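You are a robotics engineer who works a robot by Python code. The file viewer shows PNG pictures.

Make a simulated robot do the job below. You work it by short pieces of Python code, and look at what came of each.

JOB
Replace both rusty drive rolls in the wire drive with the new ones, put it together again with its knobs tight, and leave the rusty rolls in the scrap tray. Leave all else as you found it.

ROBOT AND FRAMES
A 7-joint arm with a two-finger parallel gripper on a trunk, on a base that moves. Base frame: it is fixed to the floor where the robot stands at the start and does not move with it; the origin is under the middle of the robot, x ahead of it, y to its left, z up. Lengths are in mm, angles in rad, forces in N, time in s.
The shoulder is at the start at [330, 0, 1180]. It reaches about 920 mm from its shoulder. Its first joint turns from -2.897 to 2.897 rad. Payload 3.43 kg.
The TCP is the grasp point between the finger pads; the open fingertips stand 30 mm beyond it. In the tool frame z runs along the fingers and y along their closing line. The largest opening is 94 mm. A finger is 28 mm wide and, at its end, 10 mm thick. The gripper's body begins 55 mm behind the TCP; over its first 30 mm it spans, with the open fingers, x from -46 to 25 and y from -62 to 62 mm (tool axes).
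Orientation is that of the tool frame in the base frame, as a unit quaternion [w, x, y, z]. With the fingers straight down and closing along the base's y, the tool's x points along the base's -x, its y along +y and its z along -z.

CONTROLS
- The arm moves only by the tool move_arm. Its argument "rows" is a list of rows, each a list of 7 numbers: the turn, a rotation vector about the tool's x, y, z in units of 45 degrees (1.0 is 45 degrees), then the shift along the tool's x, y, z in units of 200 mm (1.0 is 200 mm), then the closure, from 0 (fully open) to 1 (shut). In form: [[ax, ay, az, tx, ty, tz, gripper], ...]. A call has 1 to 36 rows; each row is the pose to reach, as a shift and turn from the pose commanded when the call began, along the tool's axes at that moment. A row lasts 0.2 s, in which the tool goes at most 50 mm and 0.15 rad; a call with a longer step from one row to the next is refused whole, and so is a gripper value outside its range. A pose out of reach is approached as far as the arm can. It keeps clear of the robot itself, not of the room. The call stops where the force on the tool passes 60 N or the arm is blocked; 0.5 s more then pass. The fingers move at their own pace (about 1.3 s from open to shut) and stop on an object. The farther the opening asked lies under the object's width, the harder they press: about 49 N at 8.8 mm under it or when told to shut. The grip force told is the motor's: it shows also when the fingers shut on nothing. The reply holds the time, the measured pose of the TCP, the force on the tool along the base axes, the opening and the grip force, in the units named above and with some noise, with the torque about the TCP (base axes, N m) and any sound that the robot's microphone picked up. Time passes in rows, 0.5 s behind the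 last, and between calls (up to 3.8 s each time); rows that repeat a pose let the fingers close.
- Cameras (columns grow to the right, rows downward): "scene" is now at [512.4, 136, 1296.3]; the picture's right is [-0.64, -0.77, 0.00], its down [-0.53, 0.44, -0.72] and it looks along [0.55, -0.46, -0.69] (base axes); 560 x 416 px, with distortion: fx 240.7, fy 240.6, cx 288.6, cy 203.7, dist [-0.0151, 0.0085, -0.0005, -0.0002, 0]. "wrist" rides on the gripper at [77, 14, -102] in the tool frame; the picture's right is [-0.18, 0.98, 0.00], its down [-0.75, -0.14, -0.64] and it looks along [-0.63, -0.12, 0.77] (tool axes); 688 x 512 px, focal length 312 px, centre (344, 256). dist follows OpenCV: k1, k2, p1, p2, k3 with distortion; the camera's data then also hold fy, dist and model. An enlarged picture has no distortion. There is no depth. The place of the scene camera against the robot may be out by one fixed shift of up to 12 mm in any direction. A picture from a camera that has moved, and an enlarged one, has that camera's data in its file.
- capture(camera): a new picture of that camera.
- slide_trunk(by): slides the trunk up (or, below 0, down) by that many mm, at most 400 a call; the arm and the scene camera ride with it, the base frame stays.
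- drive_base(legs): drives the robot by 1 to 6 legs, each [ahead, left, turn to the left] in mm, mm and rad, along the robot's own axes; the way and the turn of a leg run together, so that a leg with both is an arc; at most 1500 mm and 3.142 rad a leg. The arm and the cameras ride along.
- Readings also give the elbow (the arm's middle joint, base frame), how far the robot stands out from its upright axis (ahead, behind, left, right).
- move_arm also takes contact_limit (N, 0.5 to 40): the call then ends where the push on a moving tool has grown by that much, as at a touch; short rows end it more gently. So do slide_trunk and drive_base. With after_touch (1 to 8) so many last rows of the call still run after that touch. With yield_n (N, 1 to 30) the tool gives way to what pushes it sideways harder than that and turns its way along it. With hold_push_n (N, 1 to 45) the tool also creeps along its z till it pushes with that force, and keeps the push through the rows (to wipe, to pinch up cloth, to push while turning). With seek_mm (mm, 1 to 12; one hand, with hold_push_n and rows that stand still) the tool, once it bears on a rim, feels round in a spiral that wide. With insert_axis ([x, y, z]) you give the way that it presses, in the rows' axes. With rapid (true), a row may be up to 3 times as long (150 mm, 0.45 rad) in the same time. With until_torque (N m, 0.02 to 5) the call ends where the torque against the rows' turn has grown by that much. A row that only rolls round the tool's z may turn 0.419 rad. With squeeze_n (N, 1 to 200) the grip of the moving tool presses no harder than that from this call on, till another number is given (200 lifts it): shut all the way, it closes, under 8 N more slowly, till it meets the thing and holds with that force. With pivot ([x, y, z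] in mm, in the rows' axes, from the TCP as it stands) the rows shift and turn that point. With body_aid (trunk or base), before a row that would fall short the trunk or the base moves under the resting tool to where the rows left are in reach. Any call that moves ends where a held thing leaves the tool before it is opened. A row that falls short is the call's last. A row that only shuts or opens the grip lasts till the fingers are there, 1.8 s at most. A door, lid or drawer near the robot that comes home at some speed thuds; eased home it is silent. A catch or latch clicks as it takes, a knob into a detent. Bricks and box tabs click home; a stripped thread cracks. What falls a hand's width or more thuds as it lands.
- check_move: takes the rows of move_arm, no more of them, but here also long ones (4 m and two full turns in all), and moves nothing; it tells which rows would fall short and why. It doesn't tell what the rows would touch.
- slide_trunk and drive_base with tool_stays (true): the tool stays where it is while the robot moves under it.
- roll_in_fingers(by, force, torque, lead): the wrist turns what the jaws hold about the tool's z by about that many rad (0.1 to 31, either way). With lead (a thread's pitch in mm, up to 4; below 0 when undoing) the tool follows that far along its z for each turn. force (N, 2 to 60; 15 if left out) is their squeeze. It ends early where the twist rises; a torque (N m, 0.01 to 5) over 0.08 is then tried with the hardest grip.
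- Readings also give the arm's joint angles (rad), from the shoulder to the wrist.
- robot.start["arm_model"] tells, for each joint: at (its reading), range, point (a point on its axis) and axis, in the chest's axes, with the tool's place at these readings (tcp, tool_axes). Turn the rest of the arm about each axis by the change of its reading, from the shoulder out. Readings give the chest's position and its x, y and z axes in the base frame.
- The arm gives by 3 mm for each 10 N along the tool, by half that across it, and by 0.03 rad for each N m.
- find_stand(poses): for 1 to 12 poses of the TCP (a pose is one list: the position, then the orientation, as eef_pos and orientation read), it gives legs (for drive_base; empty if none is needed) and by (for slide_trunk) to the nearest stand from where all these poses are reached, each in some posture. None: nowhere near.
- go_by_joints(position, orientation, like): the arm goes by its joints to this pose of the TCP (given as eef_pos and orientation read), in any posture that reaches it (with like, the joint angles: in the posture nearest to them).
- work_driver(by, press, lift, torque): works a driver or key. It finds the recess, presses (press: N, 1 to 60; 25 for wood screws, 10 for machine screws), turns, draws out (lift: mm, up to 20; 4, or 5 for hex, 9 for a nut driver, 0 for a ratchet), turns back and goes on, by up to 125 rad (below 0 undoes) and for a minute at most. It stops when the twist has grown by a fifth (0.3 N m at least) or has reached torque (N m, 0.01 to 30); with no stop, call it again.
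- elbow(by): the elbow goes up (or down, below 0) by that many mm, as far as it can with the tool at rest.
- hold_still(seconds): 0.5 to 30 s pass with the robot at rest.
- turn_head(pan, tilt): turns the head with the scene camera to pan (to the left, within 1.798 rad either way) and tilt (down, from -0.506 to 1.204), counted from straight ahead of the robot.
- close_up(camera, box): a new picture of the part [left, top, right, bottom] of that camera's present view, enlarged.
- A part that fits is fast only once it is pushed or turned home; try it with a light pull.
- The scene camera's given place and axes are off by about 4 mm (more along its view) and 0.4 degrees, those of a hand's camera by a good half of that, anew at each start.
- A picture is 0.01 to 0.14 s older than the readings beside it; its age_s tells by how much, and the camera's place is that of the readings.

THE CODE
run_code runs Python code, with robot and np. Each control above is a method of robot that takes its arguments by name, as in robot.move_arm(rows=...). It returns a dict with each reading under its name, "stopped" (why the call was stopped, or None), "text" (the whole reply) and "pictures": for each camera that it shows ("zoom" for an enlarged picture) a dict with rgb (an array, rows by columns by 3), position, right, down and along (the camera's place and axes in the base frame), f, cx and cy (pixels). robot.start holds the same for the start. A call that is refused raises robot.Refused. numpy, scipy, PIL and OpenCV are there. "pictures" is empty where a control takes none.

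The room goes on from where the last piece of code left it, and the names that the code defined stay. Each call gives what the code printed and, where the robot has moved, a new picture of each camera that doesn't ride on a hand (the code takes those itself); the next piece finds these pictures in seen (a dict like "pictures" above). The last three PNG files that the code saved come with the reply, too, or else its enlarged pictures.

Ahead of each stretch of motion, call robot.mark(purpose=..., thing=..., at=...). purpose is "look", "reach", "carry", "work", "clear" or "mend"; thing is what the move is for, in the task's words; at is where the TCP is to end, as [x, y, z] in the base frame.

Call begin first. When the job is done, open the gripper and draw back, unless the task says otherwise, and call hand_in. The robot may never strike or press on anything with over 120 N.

Request:
begin()

```text
The code runs in /workdir/runs/start0.
clock: 0.0
eef_pos: [356.8, -412.3, 1112.6]
orientation: [-0.001, 0.0, 1.0, 0.0]
ft_force: [-0.4, -0.4, -0.7]
torque: [0.01, 0.01, 0.01]
gripper_width: 94.0
finger_force: 0.0
joint angles: [2.492, 1.744, -1.236, 2.229, 1.915, -1.723, -0.208]
elbow: [63.5, -249.2, 1257.4]
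trunk travel left (down, up): [-375.0, 235.0]
robot x, y, heading: [-3.5, 1.5, -0.001]
stands out: [553.0, 450.0, 290.0, 475.0]
chest position: [329.7, 0.3, 1179.9]
chest axes: [[1.0, 0.0, 0.0], [0.0, 1.0, 0.0001], [0.0, -0.0001, 1.0]]
head pan, tilt: [-0.696, 0.764]
at 0 s; pictures: scene
```

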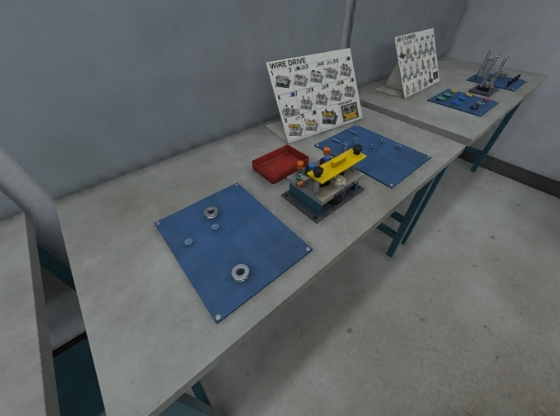

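```python
import numpy as np, json
from PIL import Image
print({k:(v if k not in('pictures',) else None) for k,v in robot.start.items()})
p=robot.start['pictures']['scene']
print({k:v for k,v in p.items() if k!='rgb'})
r=robot.close_up(camera='scene',box=[260,40,370,145])
print(r['text'])
r=robot.close_up(camera='scene',box=[270,130,380,230])
r=robot.close_up(camera='scene',box=[305,115,440,200])
```

```text
{'stopped': None, 'text': 'clock: 0.0\neef_pos: [356.8, -412.3, 1112.6]\norientation: [-0.001, 0.0, 1.0, 0.0]\nft_force: [-0.4, -0.4, -0.7]\ntorque: [0.01, 0.01, 0.01]\ngripper_width: 94.0\nfinger_force: 0.0\njoint angles: [2.492, 1.744, -1.236, 2.229, 1.915, -1.723, -0.208]\nelbow: [63.5, -249.2, 1257.4]\ntrunk travel left (down, up): [-375.0, 235.0]\nrobot x, y, heading: [-3.5, 1.5, -0.001]\nstands out: [553.0, 450.0, 290.0, 475.0]\nchest position: [329.7, 0.3, 1179.9]\nchest axes: [[1.0, 0.0, 0.0], [0.0, 1.0, 0.0001], [0.0, -0.0001, 1.0]]\nhead pan, tilt: [-0.696, 0.764]', 'clock': 0.0, 'eef_pos': [356.8, -412.3, 1112.6], 'orientation': [-0.001, 0.0, 1.0, 0.0], 'ft_force': [-0.4, -0.4, -0.7], 'torque': [0.01, 0.01, 0.01], 'gripper_width': 94.0, 'finger_force': 0.0, 'joint angles': [2.492, 1.744, -1.236, 2.229, 1.915, -1.723, -0.208], 'elbow': [63.5, -249.2, 1257.4], 'trunk travel left (down, up)': [-375.0, 235.0], 'robot x, y, heading': [-3.5, 1.5, -0.001], 'stands out': [553.0, 450.0, 290.0, 475.0], 'chest position': [329.7, 0.3, 1179.9], 'chest axes': [[1.0, 0.0, 0.0], [0.0, 1.0, 0.0001], [0.0, -0.0001, 1.0]], 'head pan, tilt': [-0.696, 0.764], 'pictures': None, 'arm_model': {'at': [2.49303, 1.74341, -1.23534, 2.22861, 1.91532, -1.72281, -0.20822], 'range': [[-2.86234, 2.86234], [-1.15192, 2.16421], [-2.56563, 2.56563], [0.03491, 2.56563], [-2.86234, 2.86234],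 [-2.00713, 2.00713], [-3.00197, 3.00197]], 'point': [[-0.1, 0.1, 100.2], [0.0, 0.1, 0.2], [-87.4, -66.1, 19.3], [-268.2, -247.6, 76.1], [-175.6, -303.3, 104.6], [27.3, -412.3, 138.6], [27.3, -412.3, 68.6]], 'axis': [[0.0, -0.0001, -1.0], [-0.604, 0.797, -0.0001], [-0.7851, -0.595, 0.1717], [-0.0697, 0.3604, 0.9302], [0.967, -0.2046, 0.1517], [-0.2071, -0.9783, 0.0004], [0.0002, -0.0004, -1.0]], 'slides': [False, False, False, False, False, False, False], 'tcp': [27.4, -412.4, -66.4], 'tool_axes': [[-1.0, 0.0004, -0.0002], [0.0004, 1.0, -0.0004], [0.0002, -0.0004, -1.0]]}}
{'position': array([ 512.4,  136. , 1296.3]), 'right': array([-0.6419, -0.7667,  0.    ]), 'down': array([-0.531 ,  0.4446, -0.7213]), 'along': array([ 0.5531, -0.463 , -0.6926]), 'f': 240.7, 'cx': 288.6, 'cy': 203.7, 'fy': 240.6, 'dist': array([-0.0151,  0.0085, -0.0005, -0.0002,  0.    ]), 'model': 'radial', 'age_s': 0.018}
3.91 times; it has an f, cx and cy of its own
at 0 s; pictures: 002_zoom.png, 003_zoom.png, 004_zoom.png
```

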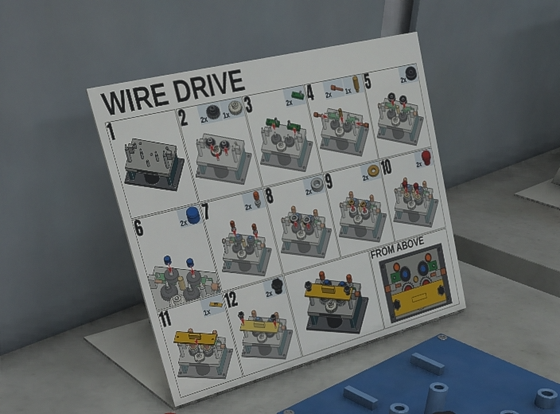

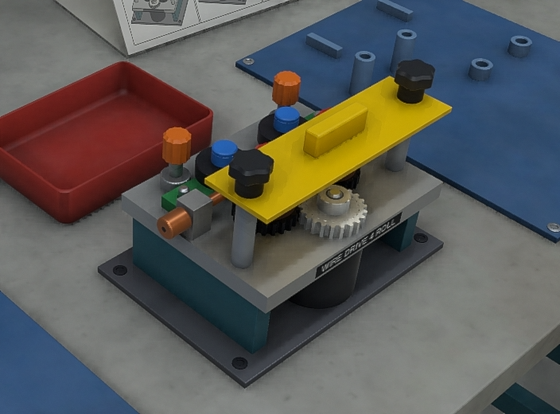

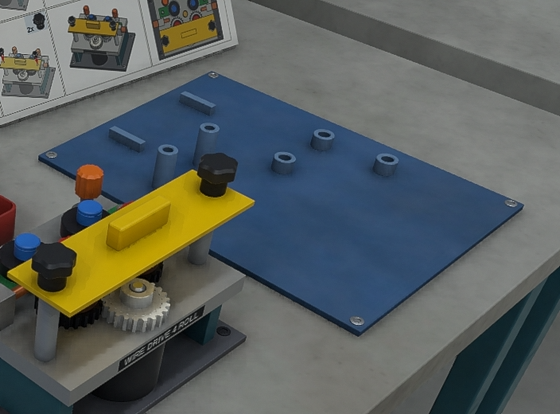

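```python
def zoom(cam,box,name=None,scale=2):
    r=robot.close_up(camera=cam,box=box)
    z=r['pictures']['zoom']
    if name:
        im=Image.fromarray(z['rgb']); im=im.resize((int(im.width*scale),int(im.height*scale)),Image.LANCZOS); im.save(name)
    return z
zoom('scene',[268,62,320,112],'a.png')
zoom('scene',[308,52,362,100],'b.png')
zoom('scene',[280,92,362,142],'c.png')
```

```text
at 0 s; pictures: a.png, b.png, c.png
```

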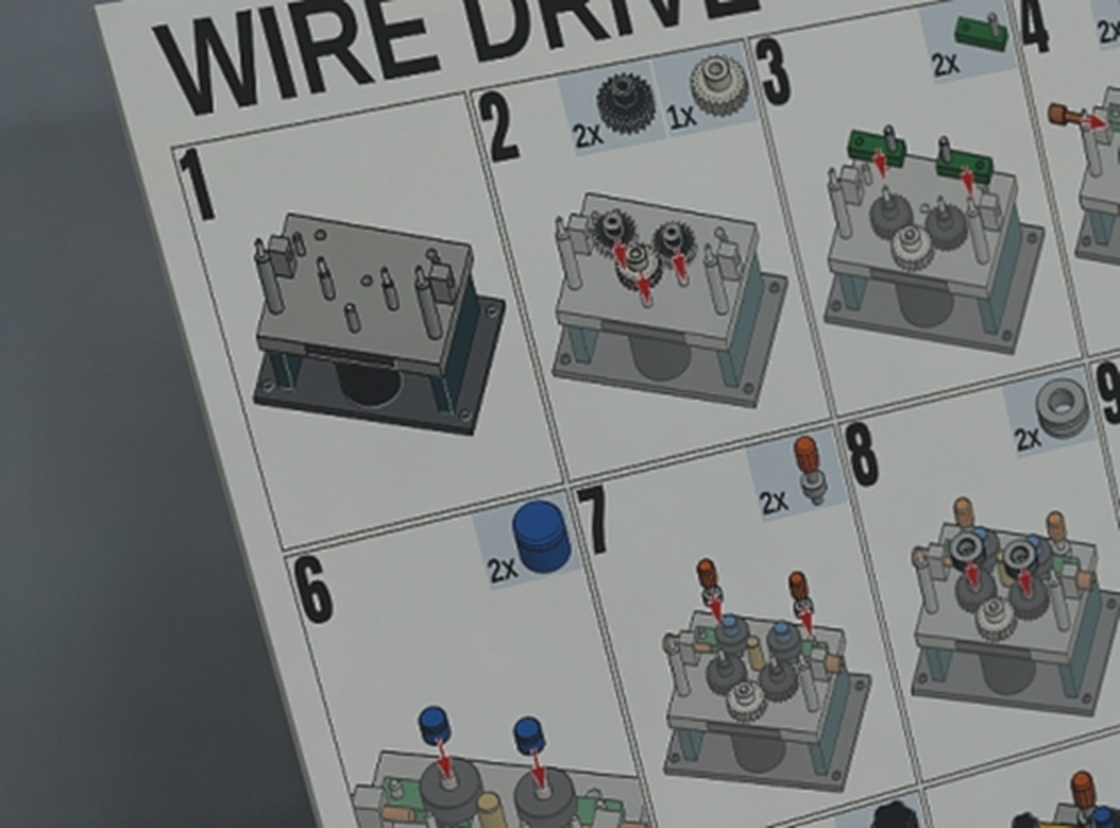

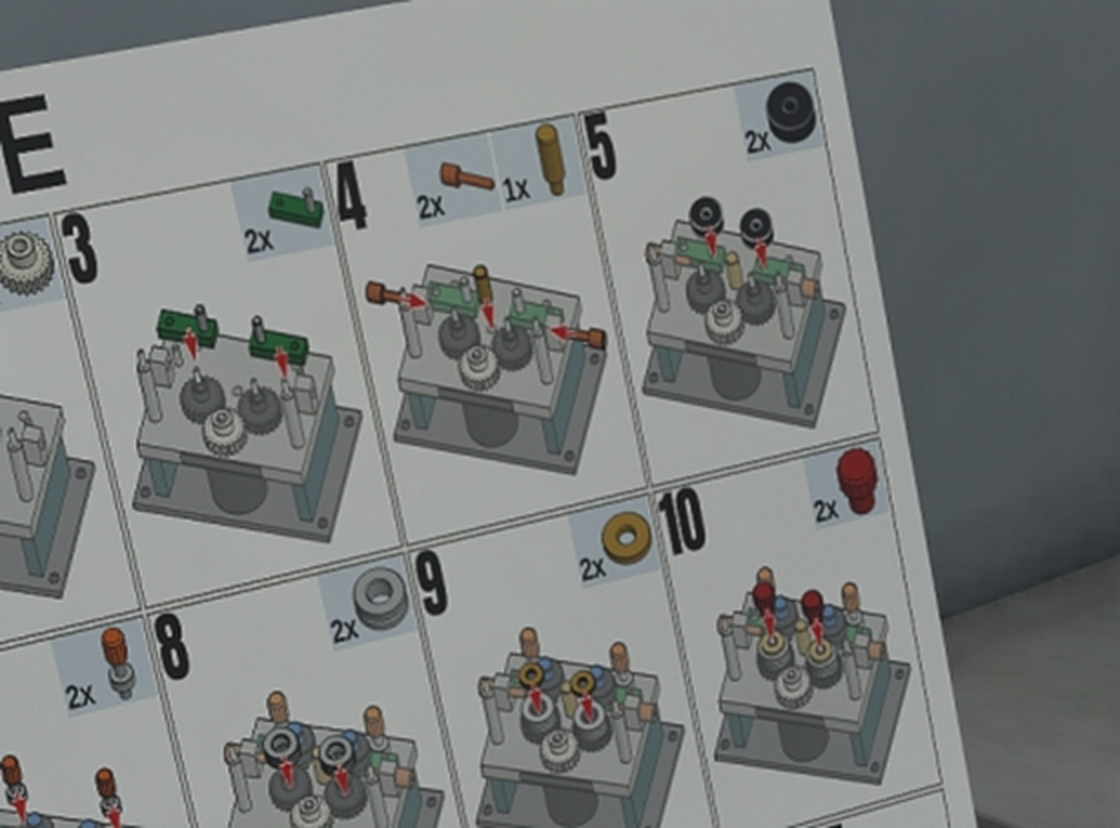

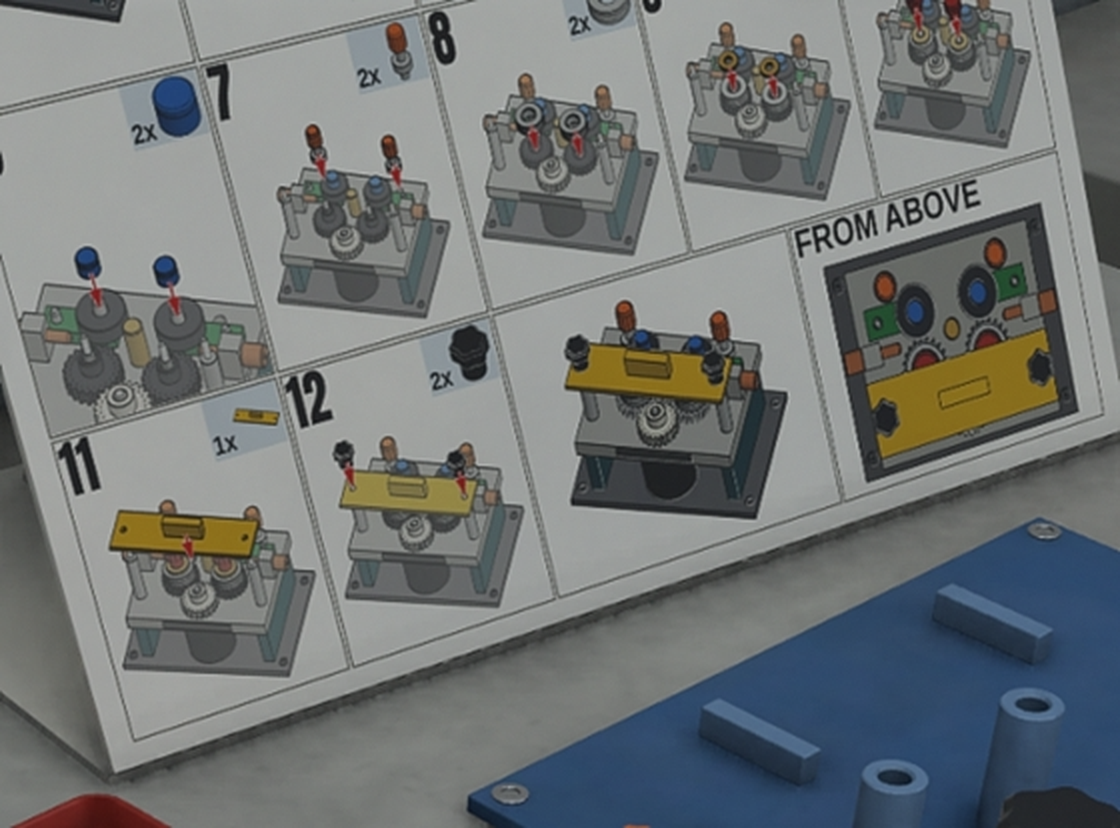

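```python
zoom('scene',[170,190,270,290],'a.png')
zoom('scene',[285,138,372,205],'b.png')
zoom('scene',[315,125,415,185],'c.png')
```

```text
at 0 s; pictures: a.png, b.png, c.png
```

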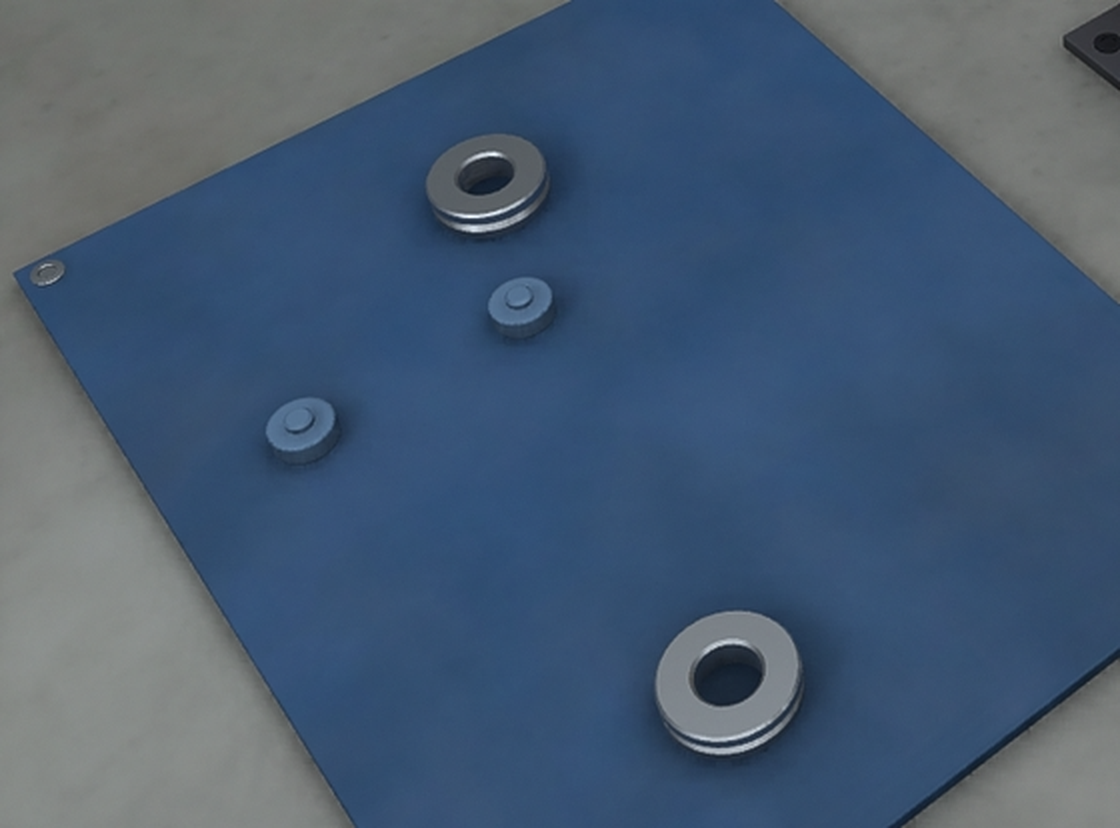

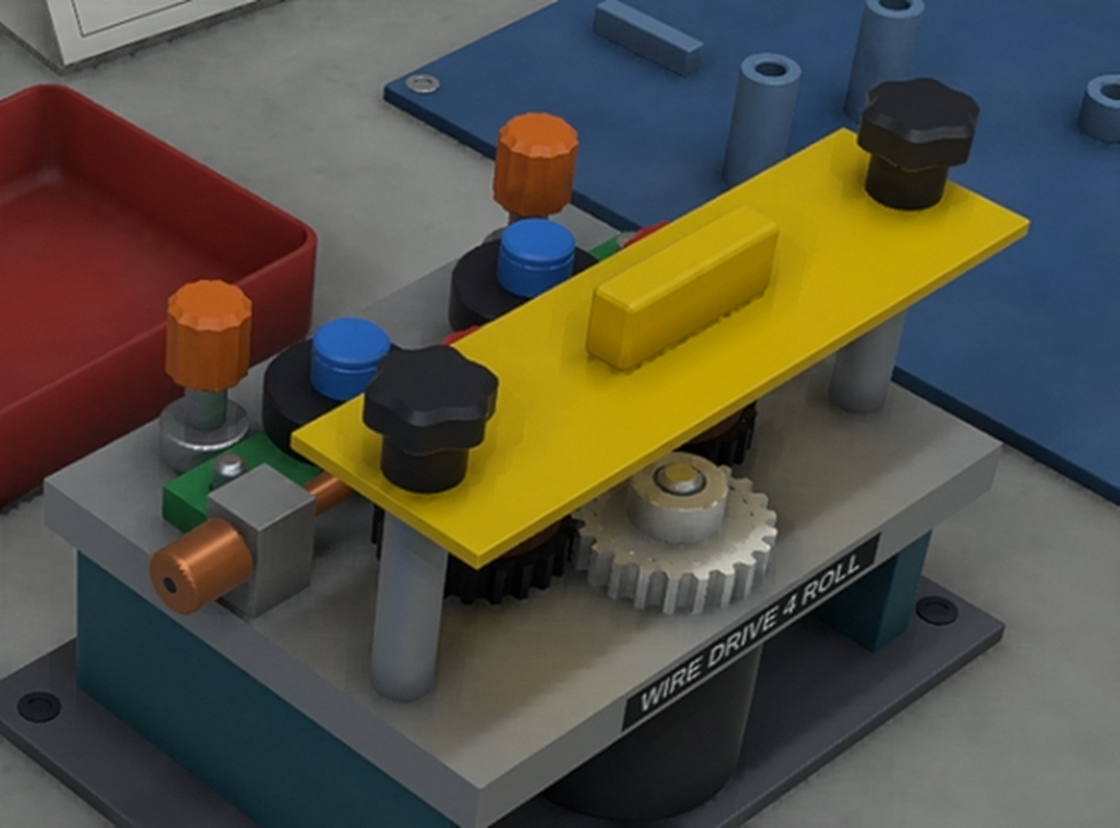

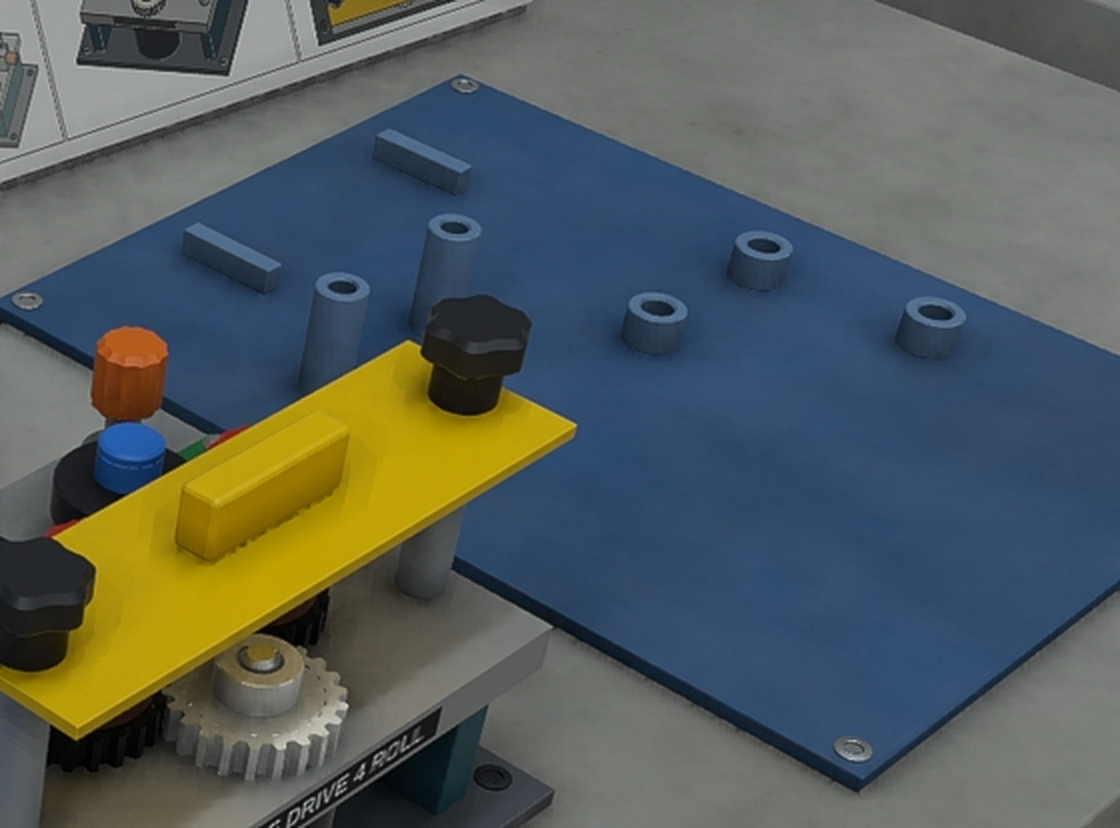

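```python
r=robot.capture(camera='wrist')
w0=r['pictures']['wrist']
print({k:v for k,v in w0.items() if k!='rgb'})
Image.fromarray(w0['rgb']).resize((1376,1024),Image.LANCZOS).save('a.png')
r=robot.capture(camera='scene')
s0=r['pictures']['scene']
Image.fromarray(s0['rgb']).resize((1680,1248),Image.LANCZOS).save('b.png')
```

```text
{'position': array([ 280.1, -399. , 1215.7]), 'right': array([ 1.845e-01,  9.828e-01, -2.000e-04]), 'down': array([ 0.7538, -0.1414,  0.6417]), 'along': array([ 0.6306, -0.1186, -0.7669]), 'f': 311.7, 'cx': 344.0, 'cy': 256.0, 'age_s': 0.036}
at 0 s; pictures: a.png, b.png
```

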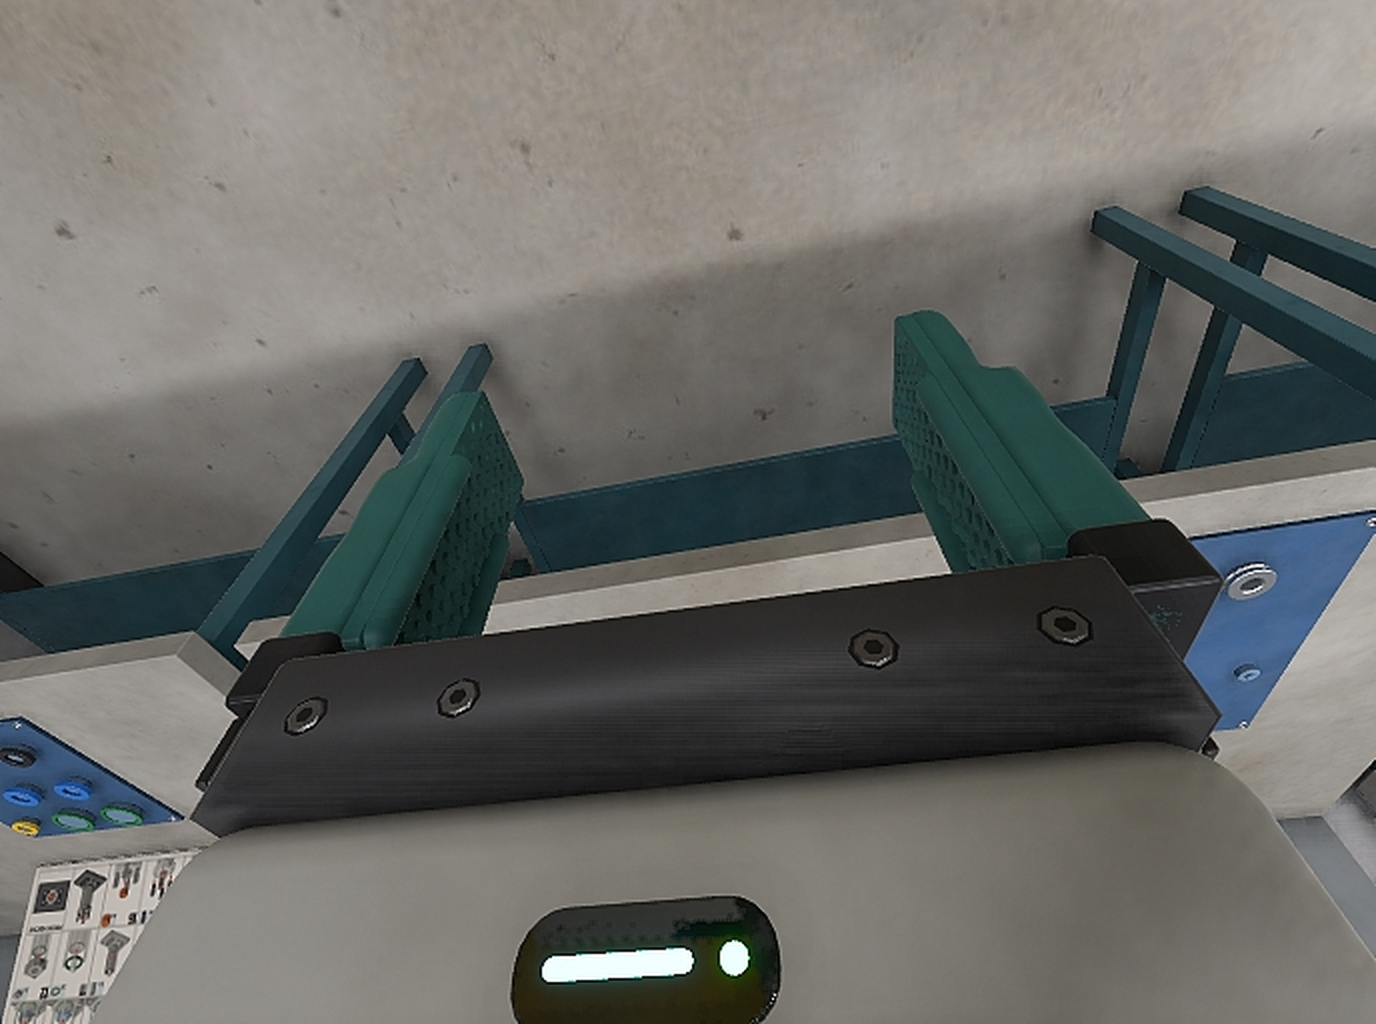

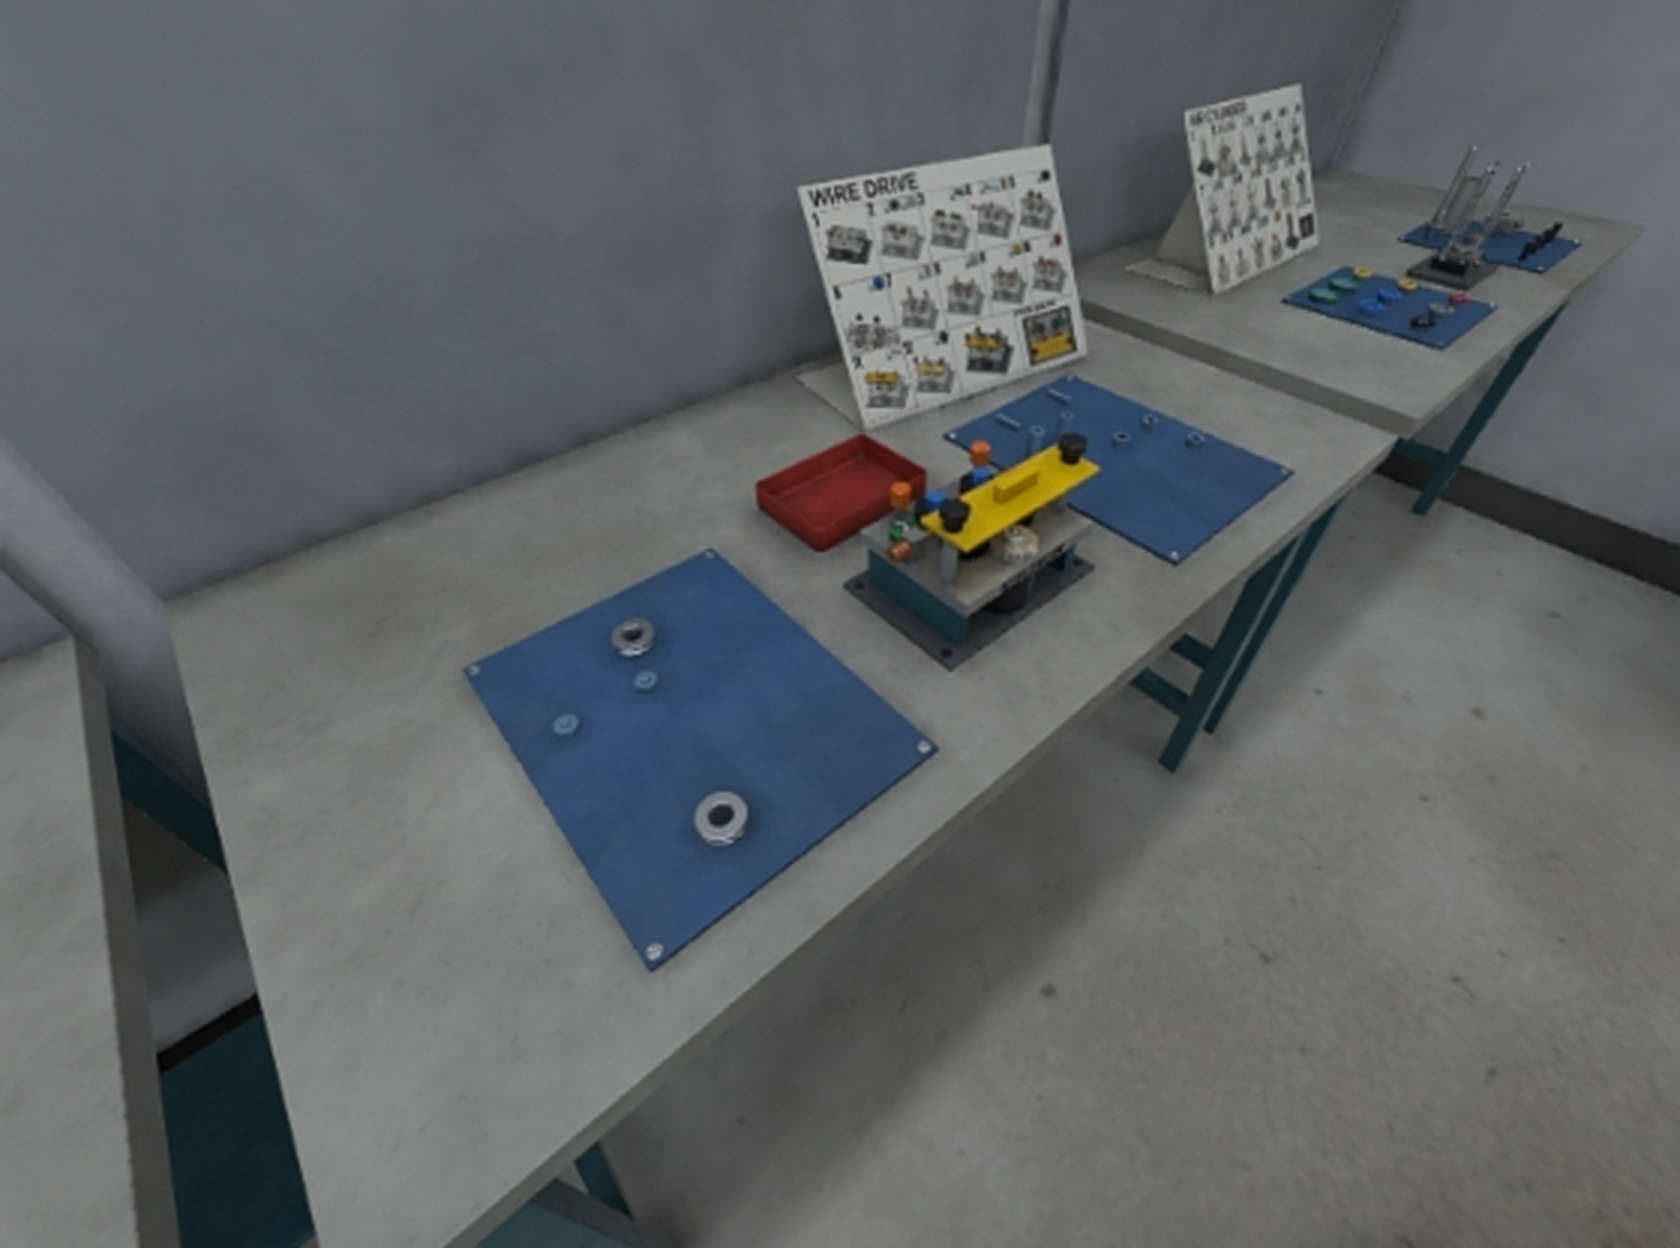

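```python
import cv2
def ray(p,u,v):
    fx=p['f']; fy=p.get('fy',fx)
    if p.get('dist') is not None and np.any(p.get('dist')):
        K=np.array([[fx,0,p['cx']],[0,fy,p['cy']],[0,0,1.]])
        x,y=cv2.undistortPoints(np.array([[[u,v]]],float),K,np.array(p['dist'],float))[0,0]
    else:
        x=(u-p['cx'])/fx; y=(v-p['cy'])/fy
    d=np.array(p['along'])+x*np.array(p['right'])+y*np.array(p['down'])
    return np.array(p['position'],float), d/np.linalg.norm(d)
def proj(p,X):
    X=np.array(X,float)-p['position']
    M=np.array([p['right'],p['down'],p['along']]).T
    c=np.linalg.solve(M,X); x,y=c[0]/c[2],c[1]/c[2]
    if p.get('dist') is not None:
        k1,k2,p1,p2,k3=p['dist']; r2=x*x+y*y; s=1+k1*r2+k2*r2*r2+k3*r2**3
        x,y=x*s+2*p1*x*y+p2*(r2+2*x*x), y*s+p1*(r2+2*y*y)+2*p2*x*y
    return np.array([p['cx']+p['f']*x,p['cy']+p.get('fy',p['f'])*y])
def tri(*rays):
    A=np.zeros((3,3));b=np.zeros(3)
    for o,d in rays:
        P=np.eye(3)-np.outer(d,d);A+=P;b+=P@o
    X=np.linalg.solve(A,b)
    return X,[float(np.linalg.norm(np.cross(X-o,d))) for o,d in rays]
def onz(p,u,v,z):
    o,d=ray(p,u,v); return o+d*(z-o[2])/d[2]
np.set_printoptions(precision=2,suppress=True)
for s,w in [((720,815),(1251,582)),((654,950),(1372,521)),((566,722),(1246,673)),((473,670),(1244,725))]:
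    print(tri(ray(s0,s[0]/3,s[1]/3),ray(w0,w[0]/2,w[1]/2)))
```

```text
(array([796.9 ,  39.17, 811.81]), [3.048555139516435, 3.048555139516648])
(array([744.64, 124.1 , 802.  ]), [3.042151275470338, 3.0421512754703626])
(array([955.22,  91.89, 809.47]), [3.508924780853104, 3.508924780853135])
(array([1069.39,  131.54,  806.95]), [1.9546909997602755, 1.9546909997600357])
at 0 s; pictures: none, as the robot has not moved
```

```python
T=800
for n,(u,v),z in [('edge near',(445,1246),T),('edge mid',(1000,800),T),('edge far',(1398,436),T),('back l',(166,603),T),
 ('mat1 a',(654,950),T+3),('mat1 b',(924,746),T+3),('mat1 c',(710,553),T+3),('mat1 d',(473,670),T+3),
 ('mat2 a',(1175,555),T+3),('mat2 b',(1285,471),T+3),('mat2 c',(1070,378),T+3),('mat2 d',(951,436),T+3),
 ('base fl',(950,668),T+3),('base fr',(1095,567),T+3),('base bl',(845,586),T+3),
 ('tray fl',(822,550),T),('tray bl',(760,508),T),('board l',(866,428),T),('board r',(1086,357),T),
 ('roll1',(720,815),T+16),('roll2',(632,634),T+16),('peg1',(566,722),T+12),('peg2',(645,679),T+12),
 ('t1',(1037,431),T+45),('t2',(1067,415),T+45),('s1',(1121,436),T+18),('s2',(1149,419),T+18),('s3',(1195,437),T+18),('bar1',(1007,420),T+12),('bar2',(1058,394),T+12),
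 ('knobL',(953,510),T+150),('knobR',(1073,441),T+150)]:
    print(n,onz(s0,u/3,v/3,z))
```

```text
edge near [683.44 277.88 800.  ]
edge mid [ 678.07 -139.34  800.  ]
edge far [ 710.69 -958.86  800.  ]
back l [1371.01  338.75  800.  ]
mat1 a [747.24 122.86 803.  ]
mat1 b [ 752.02 -127.29  803.  ]
mat1 c [1083.37 -123.1   803.  ]
mat1 d [1076.67  130.77  803.  ]
mat2 a [ 759.5  -504.83  803.  ]
mat2 b [ 764.5  -754.63  803.  ]
mat2 c [1095.7  -749.43  803.  ]
mat2 d [1090.25 -494.55  803.  ]
base fl [ 799.59 -204.52  803.  ]
base fr [ 802.59 -422.29  803.  ]
base bl [ 948.45 -201.26  803.  ]
tray fl [1012.98 -220.88  800.  ]
tray bl [1121.09 -212.65  800.  ]
board l [1182.24 -425.12  800.  ]
board r [1128.9  -831.89  800.  ]
roll1 [797.66  38.49 816.  ]
roll2 [1012.      1.57  816.  ]
peg1 [957.32  90.61 812.  ]
peg2 [957.86  17.35 812.  ]
t1 [ 982.14 -529.99  845.  ]
t2 [ 983.77 -589.68  845.  ]
s1 [ 932.89 -643.23  818.  ]
s2 [ 935.34 -708.6   818.  ]
s3 [ 870.46 -714.48  818.  ]
bar1 [1061.15 -570.04  812.  ]
bar2 [1064.57 -680.7   812.  ]
knobL [ 834.35 -225.74  950.  ]
knobR [ 839.82 -386.64  950.  ]
at 0 s; pictures: none, as the robot has not moved
```

```python
from scipy.spatial.transform import Rotation as Rot
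def q2R(q): return Rot.from_quat([q[1],q[2],q[3],q[0]])
def R2q(R):
    x,y,z,w=R.as_quat(); return [w,x,y,z]
RD=q2R([0,0,1,0])
def Ryaw(a): return Rot.from_euler('z',a)*RD
def row(p0,R0,p,R,g):
    rv=(R0.inv()*R).as_rotvec()/(np.pi/4); t=R0.inv().apply(np.array(p,float)-p0)/200
    return [*map(float,rv),*map(float,t),float(g)]
P=[(835,-226,965),(840,-387,965),(982,-530,890),(935,-709,860),(870,-714,860),(1063,-625,860),(957,90,842),(798,38,835),(1012,2,835),(1068,-300,850),(880,-280,915)]
print(robot.find_stand(poses=[[*p,0,0,1,0] for p in P]))
p0=np.array(robot.start['eef_pos']);R0=q2R(robot.start['orientation'])
for st in [(130,-310),(170,-310)]:
  for p in P:
    q=np.array(p)-[st[0],st[1],0]
    r=robot.check_move(rows=[row(p0,R0,q+[0,0,80],RD,0),row(p0,R0,q,RD,0)])
    print(st,p,r['text'][:300])
```

```text
{'stopped': None, 'text': 'legs: [[300.0, -300.0, 0.0]]\nby: 0.0', 'legs': [[300.0, -300.0, 0.0]], 'by': 0.0, 'pictures': {}}
(130, -310) (835, -226, 965) would fall short: row 1, 2 (row 1: joint 4 at its end (1 is at the shoulder); short by 457.0 mm and 0.0 rad; another posture of the arm reaches the last pose; with body_aid the robot looks for a place from which the rows are in reach)
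(130, -310) (840, -387, 965) every row is in reach
(130, -310) (982, -530, 890) every row is in reach
(130, -310) (935, -709, 860) every row is in reach
(130, -310) (870, -714, 860) every row is in reach
(130, -310) (1063, -625, 860) every row is in reach
(130, -310) (957, 90, 842) would fall short: row 1, 2 (row 1: joint 4 at its end (1 is at the shoulder); short by 827.0 mm and 0.0 rad; another posture of the arm reaches the last pose; with body_aid the robot looks for a place from which the rows are in reach)
(130, -310) (798, 38, 835) would fall short: row 1, 2 (row 1: joint 4 at its end (1 is at the shoulder); short by 729.0 mm and 0.0 rad; another posture of the arm reaches the last pose; with body_aid the robot looks for a place from which the rows are in reach)
(130, -310) (1012, 2, 835) would fall short: row 1, 2 (row 1: joint 4 at its end (1 is at the shoulder); short by 771.0 mm and 0.0 rad; another posture of the arm reaches the last pose; with body_aid the robot looks for a place from which the rows are in reach)
(130, -310) (1068, -300, 850) every row is in reach
(130, -310) (880, -280, 915) would fall short: row 1, 2 (row 1: joint 4 at its end (1 is at the shoulder); short by 428.0 mm and 0.0 rad; another posture of the arm reaches the last pose; with body_aid the robot looks for a place from which the rows are in reach)
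(170, -310) (835, -226, 965) would fall short: row 1, 2 (row 1: the arm would meet the robot's body; short by 447.0 mm and 0.0 rad; another posture of the arm reaches the last pose; with body_aid the robot looks for a place from which the rows are in reach)
(170, -310) (840, -387, 965) would fall short: row 1, 2 (row 1: joint 4 at its end (1 is at the shoulder); short by 266.0 mm and 0.0 rad; another posture of the arm reaches the last pose; with body_aid the robot looks for a place from which the rows are in reach)
(170, -310) (982, -530, 890) every row is in reach
(170, -310) (935, -709, 860) every row is in reach
(170, -310) (870, -714, 860) every row is in reach
(170, -310) (1063, -625, 860) every row is in reach
(170, -310) (957, 90, 842) would fall short: row 1, 2 (row 1: joint 4 at its end (1 is at the shoulder); short by 813.0 mm and 0.0 rad; another posture of the arm reaches the last pose; with body_aid the robot looks for a place from which the rows are in reach)
(170, -310) (798, 38, 835) would fall short: row 1, 2 (row 1: joint 4 at its end (1 is at the shoulder); short by 719.0 mm and 0.0 rad; another posture of the arm reaches the last pose; with body_aid the robot looks for a place from which the rows are in reach)
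(170, -310) (1012, 2, 835) would fall short: row 1, 2 (row 1: joint 4 at its end (1 is at the shoulder); short by 756.0 mm and 0.0 rad; another posture of the arm reaches the last pose; with body_aid the robot looks for a place from which the rows are in reach)
(170, -310) (1068, -300, 850) every row is in reach
(170, -310) (880, -280, 915) would fall short: row 1, 2 (row 1: joint 4 at its end (1 is at the shoulder); short by 421.0 mm and 0.0 rad; another posture of the arm reaches the last pose; with body_aid the robot looks for a place from which the rows are in reach)
at 0 s; pictures: scene
```

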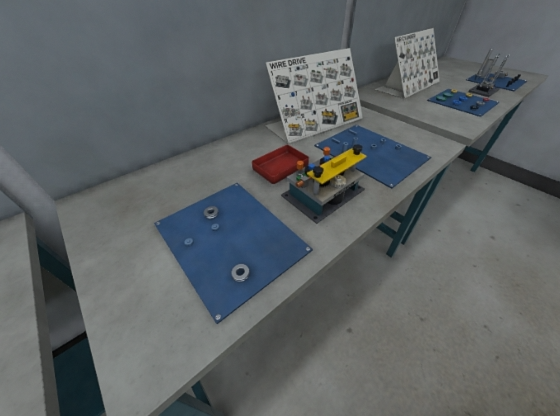

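```python
for st in [(130,-310,0),(170,-310,0),(170,-270,0),(200,-270,60)]:
  print(st)
  for p in P:
    o=np.array(st)
    q=np.array(p)-o
    w1=np.array([900,-550,1040])-o; w2=np.array([900,p[1],1040])-o
    r=robot.check_move(rows=[row(p0,R0,w1,RD,0),row(p0,R0,w2,RD,0),row(p0,R0,np.array([p[0],p[1],1040])-o,RD,0),row(p0,R0,q,RD,0)])
    print('  ',p,r['text'][:150])
print(robot.start['arm_model'])
```

```text
(130, -310, 0)
   (835, -226, 965) every row is in reach
   (840, -387, 965) every row is in reach
   (982, -530, 890) every row is in reach
   (935, -709, 860) every row is in reach
   (870, -714, 860) every row is in reach
   (1063, -625, 860) every row is in reach
   (957, 90, 842) every row is in reach
   (798, 38, 835) every row is in reach
   (1012, 2, 835) every row is in reach
   (1068, -300, 850) every row is in reach
   (880, -280, 915) every row is in reach
(170, -310, 0)
   (835, -226, 965) every row is in reach
   (840, -387, 965) every row is in reach
   (982, -530, 890) every row is in reach
   (935, -709, 860) every row is in reach
   (870, -714, 860) every row is in reach
   (1063, -625, 860) every row is in reach
   (957, 90, 842) every row is in reach
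   (798, 38, 835) every row is in reach
   (1012, 2, 835) every row is in reach
   (1068, -300, 850) every row is in reach
   (880, -280, 915) every row is in reach
(170, -270, 0)
   (835, -226, 965) would fall short: row 4 (row 4: the arm would meet the robot's body; short by 31.0 mm and 0.0 rad; another posture of the arm reaches the last pose; w
   (840, -387, 965) every row is in reach
   (982, -530, 890) every row is in reach
   (935, -709, 860) every row is in reach
   (870, -714, 860) every row is in reach
   (1063, -625, 860) every row is in reach
   (957, 90, 842) every row is in reach
   (798, 38, 835) every row is in reach
   (1012, 2, 835) every row is in reach
   (1068, -300, 850) every row is in reach
   (880, -280, 915) every row is in reach
(200, -270, 60)
   (835, -226, 965) would fall short: row 3, 4 (row 3: joint 4 at its end (1 is at the shoulder); short by 32.0 mm and 0.0 rad; another posture of the arm reaches the las
   (840, -387, 965) would fall short: row 3, 4 (row 3: joint 4 at its end (1 is at the shoulder); short by 7.0 mm and 0.0 rad; another posture of the arm reaches the last
   (982, -530, 890) every row is in reach
   (935, -709, 860) every row is in reach
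   (870, -714, 860) every row is in reach
   (1063, -625, 860) every row is in reach
   (957, 90, 842) every row is in reach
   (798, 38, 835) every row is in reach
   (1012, 2, 835) every row is in reach
   (1068, -300, 850) every row is in reach
   (880, -280, 915) every row is in reach
{'at': [2.49303, 1.74341, -1.23534, 2.22861, 1.91532, -1.72281, -0.20822], 'range': [[-2.86234, 2.86234], [-1.15192, 2.16421], [-2.56563, 2.56563], [0.03491, 2.56563], [-2.86234, 2.86234], [-2.00713, 2.00713], [-3.00197, 3.00197]], 'point': [[-0.1, 0.1, 100.2], [0.0, 0.1, 0.2], [-87.4, -66.1, 19.3], [-268.2, -247.6, 76.1], [-175.6, -303.3, 104.6], [27.3, -412.3, 138.6], [27.3, -412.3, 68.6]], 'axis': [[0.0, -0.0001, -1.0], [-0.604, 0.797, -0.0001], [-0.7851, -0.595, 0.1717], [-0.0697, 0.3604, 0.9302], [0.967, -0.2046, 0.1517], [-0.2071, -0.9783, 0.0004], [0.0002, -0.0004, -1.0]], 'slides': [False, False, False, False, False, False, False], 'tcp': [27.4, -412.4, -66.4], 'tool_axes': [[-1.0, 0.0004, -0.0002], [0.0004, 1.0, -0.0004], [0.0002, -0.0004, -1.0]]}
at 0 s; pictures: scene
```

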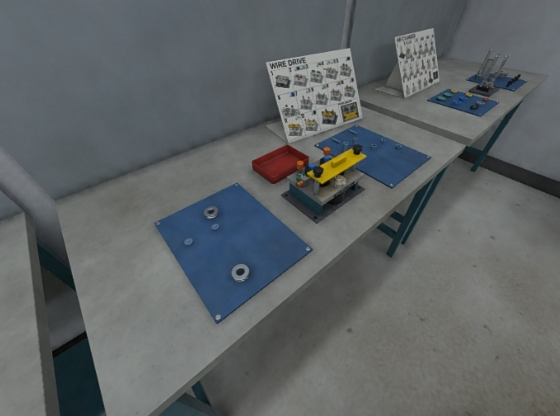

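```python
Z0={}
Z0['drive']=zoom('scene',[280,140,373,209])
Z0['mat2']=zoom('scene',[322,115,415,184])
Z0['mat1a']=zoom('scene',[160,190,253,259])
Z0['mat1b']=zoom('scene',[195,235,288,304])
Z0['tray']=zoom('scene',[240,130,333,199])
robot.mark(purpose='reach',thing='wire drive',at=[487,-722,1112])
r=robot.drive_base(legs=[[130,-310,0]])
print(r['text'])
r=robot.turn_head(pan=-0.55,tilt=0.95)
print(r['text'])
```

```text
clock: 2.2
eef_pos: [485.4, -724.3, 1113.4]
orientation: [0.0, 0.003, 1.0, 0.0]
ft_force: [-0.7, -0.2, 0.4]
torque: [-0.05, -0.02, -0.01]
gripper_width: 94.0
finger_force: 0.0
joint angles: [2.492, 1.744, -1.236, 2.229, 1.916, -1.723, -0.208]
elbow: [185.5, -561.1, 1257.9]
trunk travel left (down, up): [-375.0, 235.0]
robot x, y, heading: [130.0, -312.1, -0.003]
stands out: [553.0, 450.0, 347.0, 474.0]
chest position: [459.6, -311.9, 1180.0]
chest axes: [[1.0, -0.0045, 0.0], [0.0045, 1.0, -0.0002], [0.0, 0.0002, 1.0]]
head pan, tilt: [-0.696, 0.764]
clock: 3.3
eef_pos: [485.4, -724.0, 1113.3]
orientation: [0.0, 0.003, 1.0, 0.0]
ft_force: [0.8, 0.5, 0.2]
torque: [-0.01, 0.01, 0.05]
gripper_width: 94.0
finger_force: 0.1
joint angles: [2.492, 1.744, -1.236, 2.229, 1.915, -1.723, -0.208]
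elbow: [189.2, -556.3, 1255.3]
trunk travel left (down, up): [-375.0, 235.0]
robot x, y, heading: [128.4, -309.8, -0.006]
stands out: [553.0, 450.0, 347.0, 475.0]
chest position: [459.5, -311.6, 1180.0]
chest axes: [[1.0, -0.0045, 0.0], [0.0045, 1.0, 0.0001], [0.0, -0.0001, 1.0]]
head pan, tilt: [-0.552, 0.948]
at 3 s; pictures: scene, 084_zoom.png, 085_zoom.png, 086_zoom.png
```

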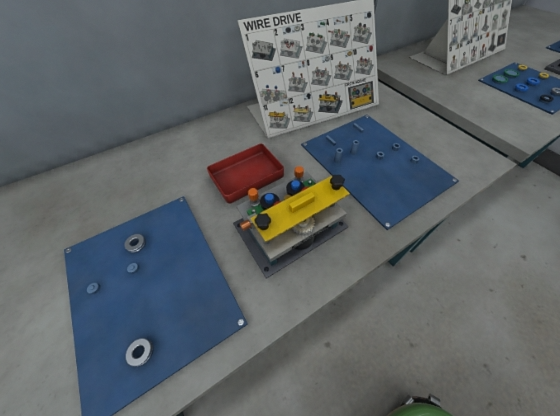

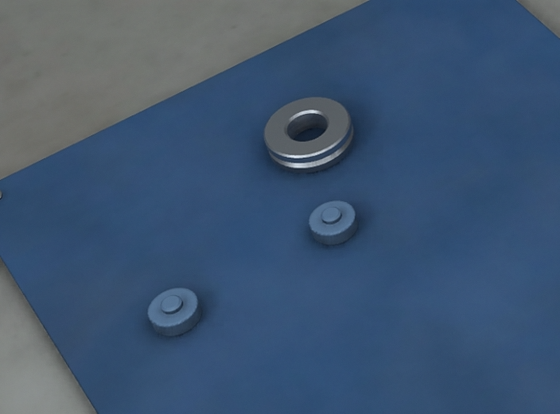

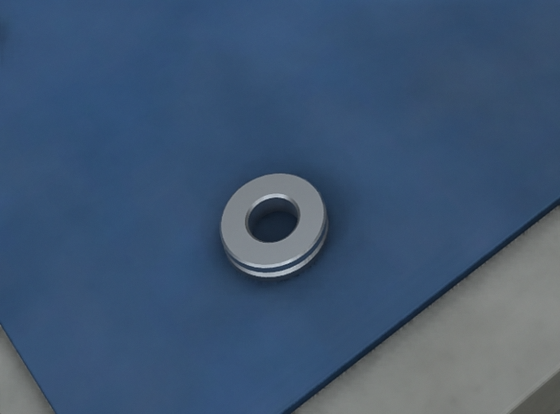

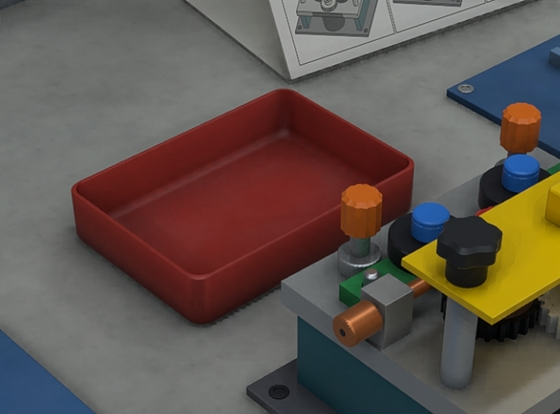

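```python
s1=robot.capture(camera='scene')['pictures']['scene']
print({k:v for k,v in s1.items() if k!='rgb'})
Z1={}
Z1['drive']=zoom('scene',[235,160,355,249],'a.png')
Z1['mat2']=zoom('scene',[320,110,430,192],'b.png')
Image.fromarray(Z0['drive']['rgb']).resize((1120,828),Image.LANCZOS).save('c.png')
print(Z1['drive']['rgb'].shape,Z0['drive']['rgb'].shape,{k:v for k,v in Z1['drive'].items() if k!='rgb'})
```

```text
{'position': array([ 640.7, -159.6, 1280.5]), 'right': array([-0.53, -0.85,  0.  ]), 'down': array([-0.69,  0.43, -0.58]), 'along': array([ 0.5 , -0.31, -0.81]), 'f': 240.7, 'cx': 288.6, 'cy': 203.7, 'fy': 240.6, 'dist': array([-0.02,  0.01, -0.  , -0.  ,  0.  ]), 'model': 'radial', 'age_s': 0.04}
(414, 560, 3) (414, 560, 3) {'position': array([ 640.7, -159.6, 1280.5]), 'right': array([-0.53, -0.85,  0.  ]), 'down': array([-0.69,  0.43, -0.58]), 'along': array([ 0.5 , -0.31, -0.81]), 'f': 1116.4, 'cx': 249.9, 'cy': 202.9, 'age_s': 0.04}
at 3 s; pictures: a.png, b.png, c.png
```

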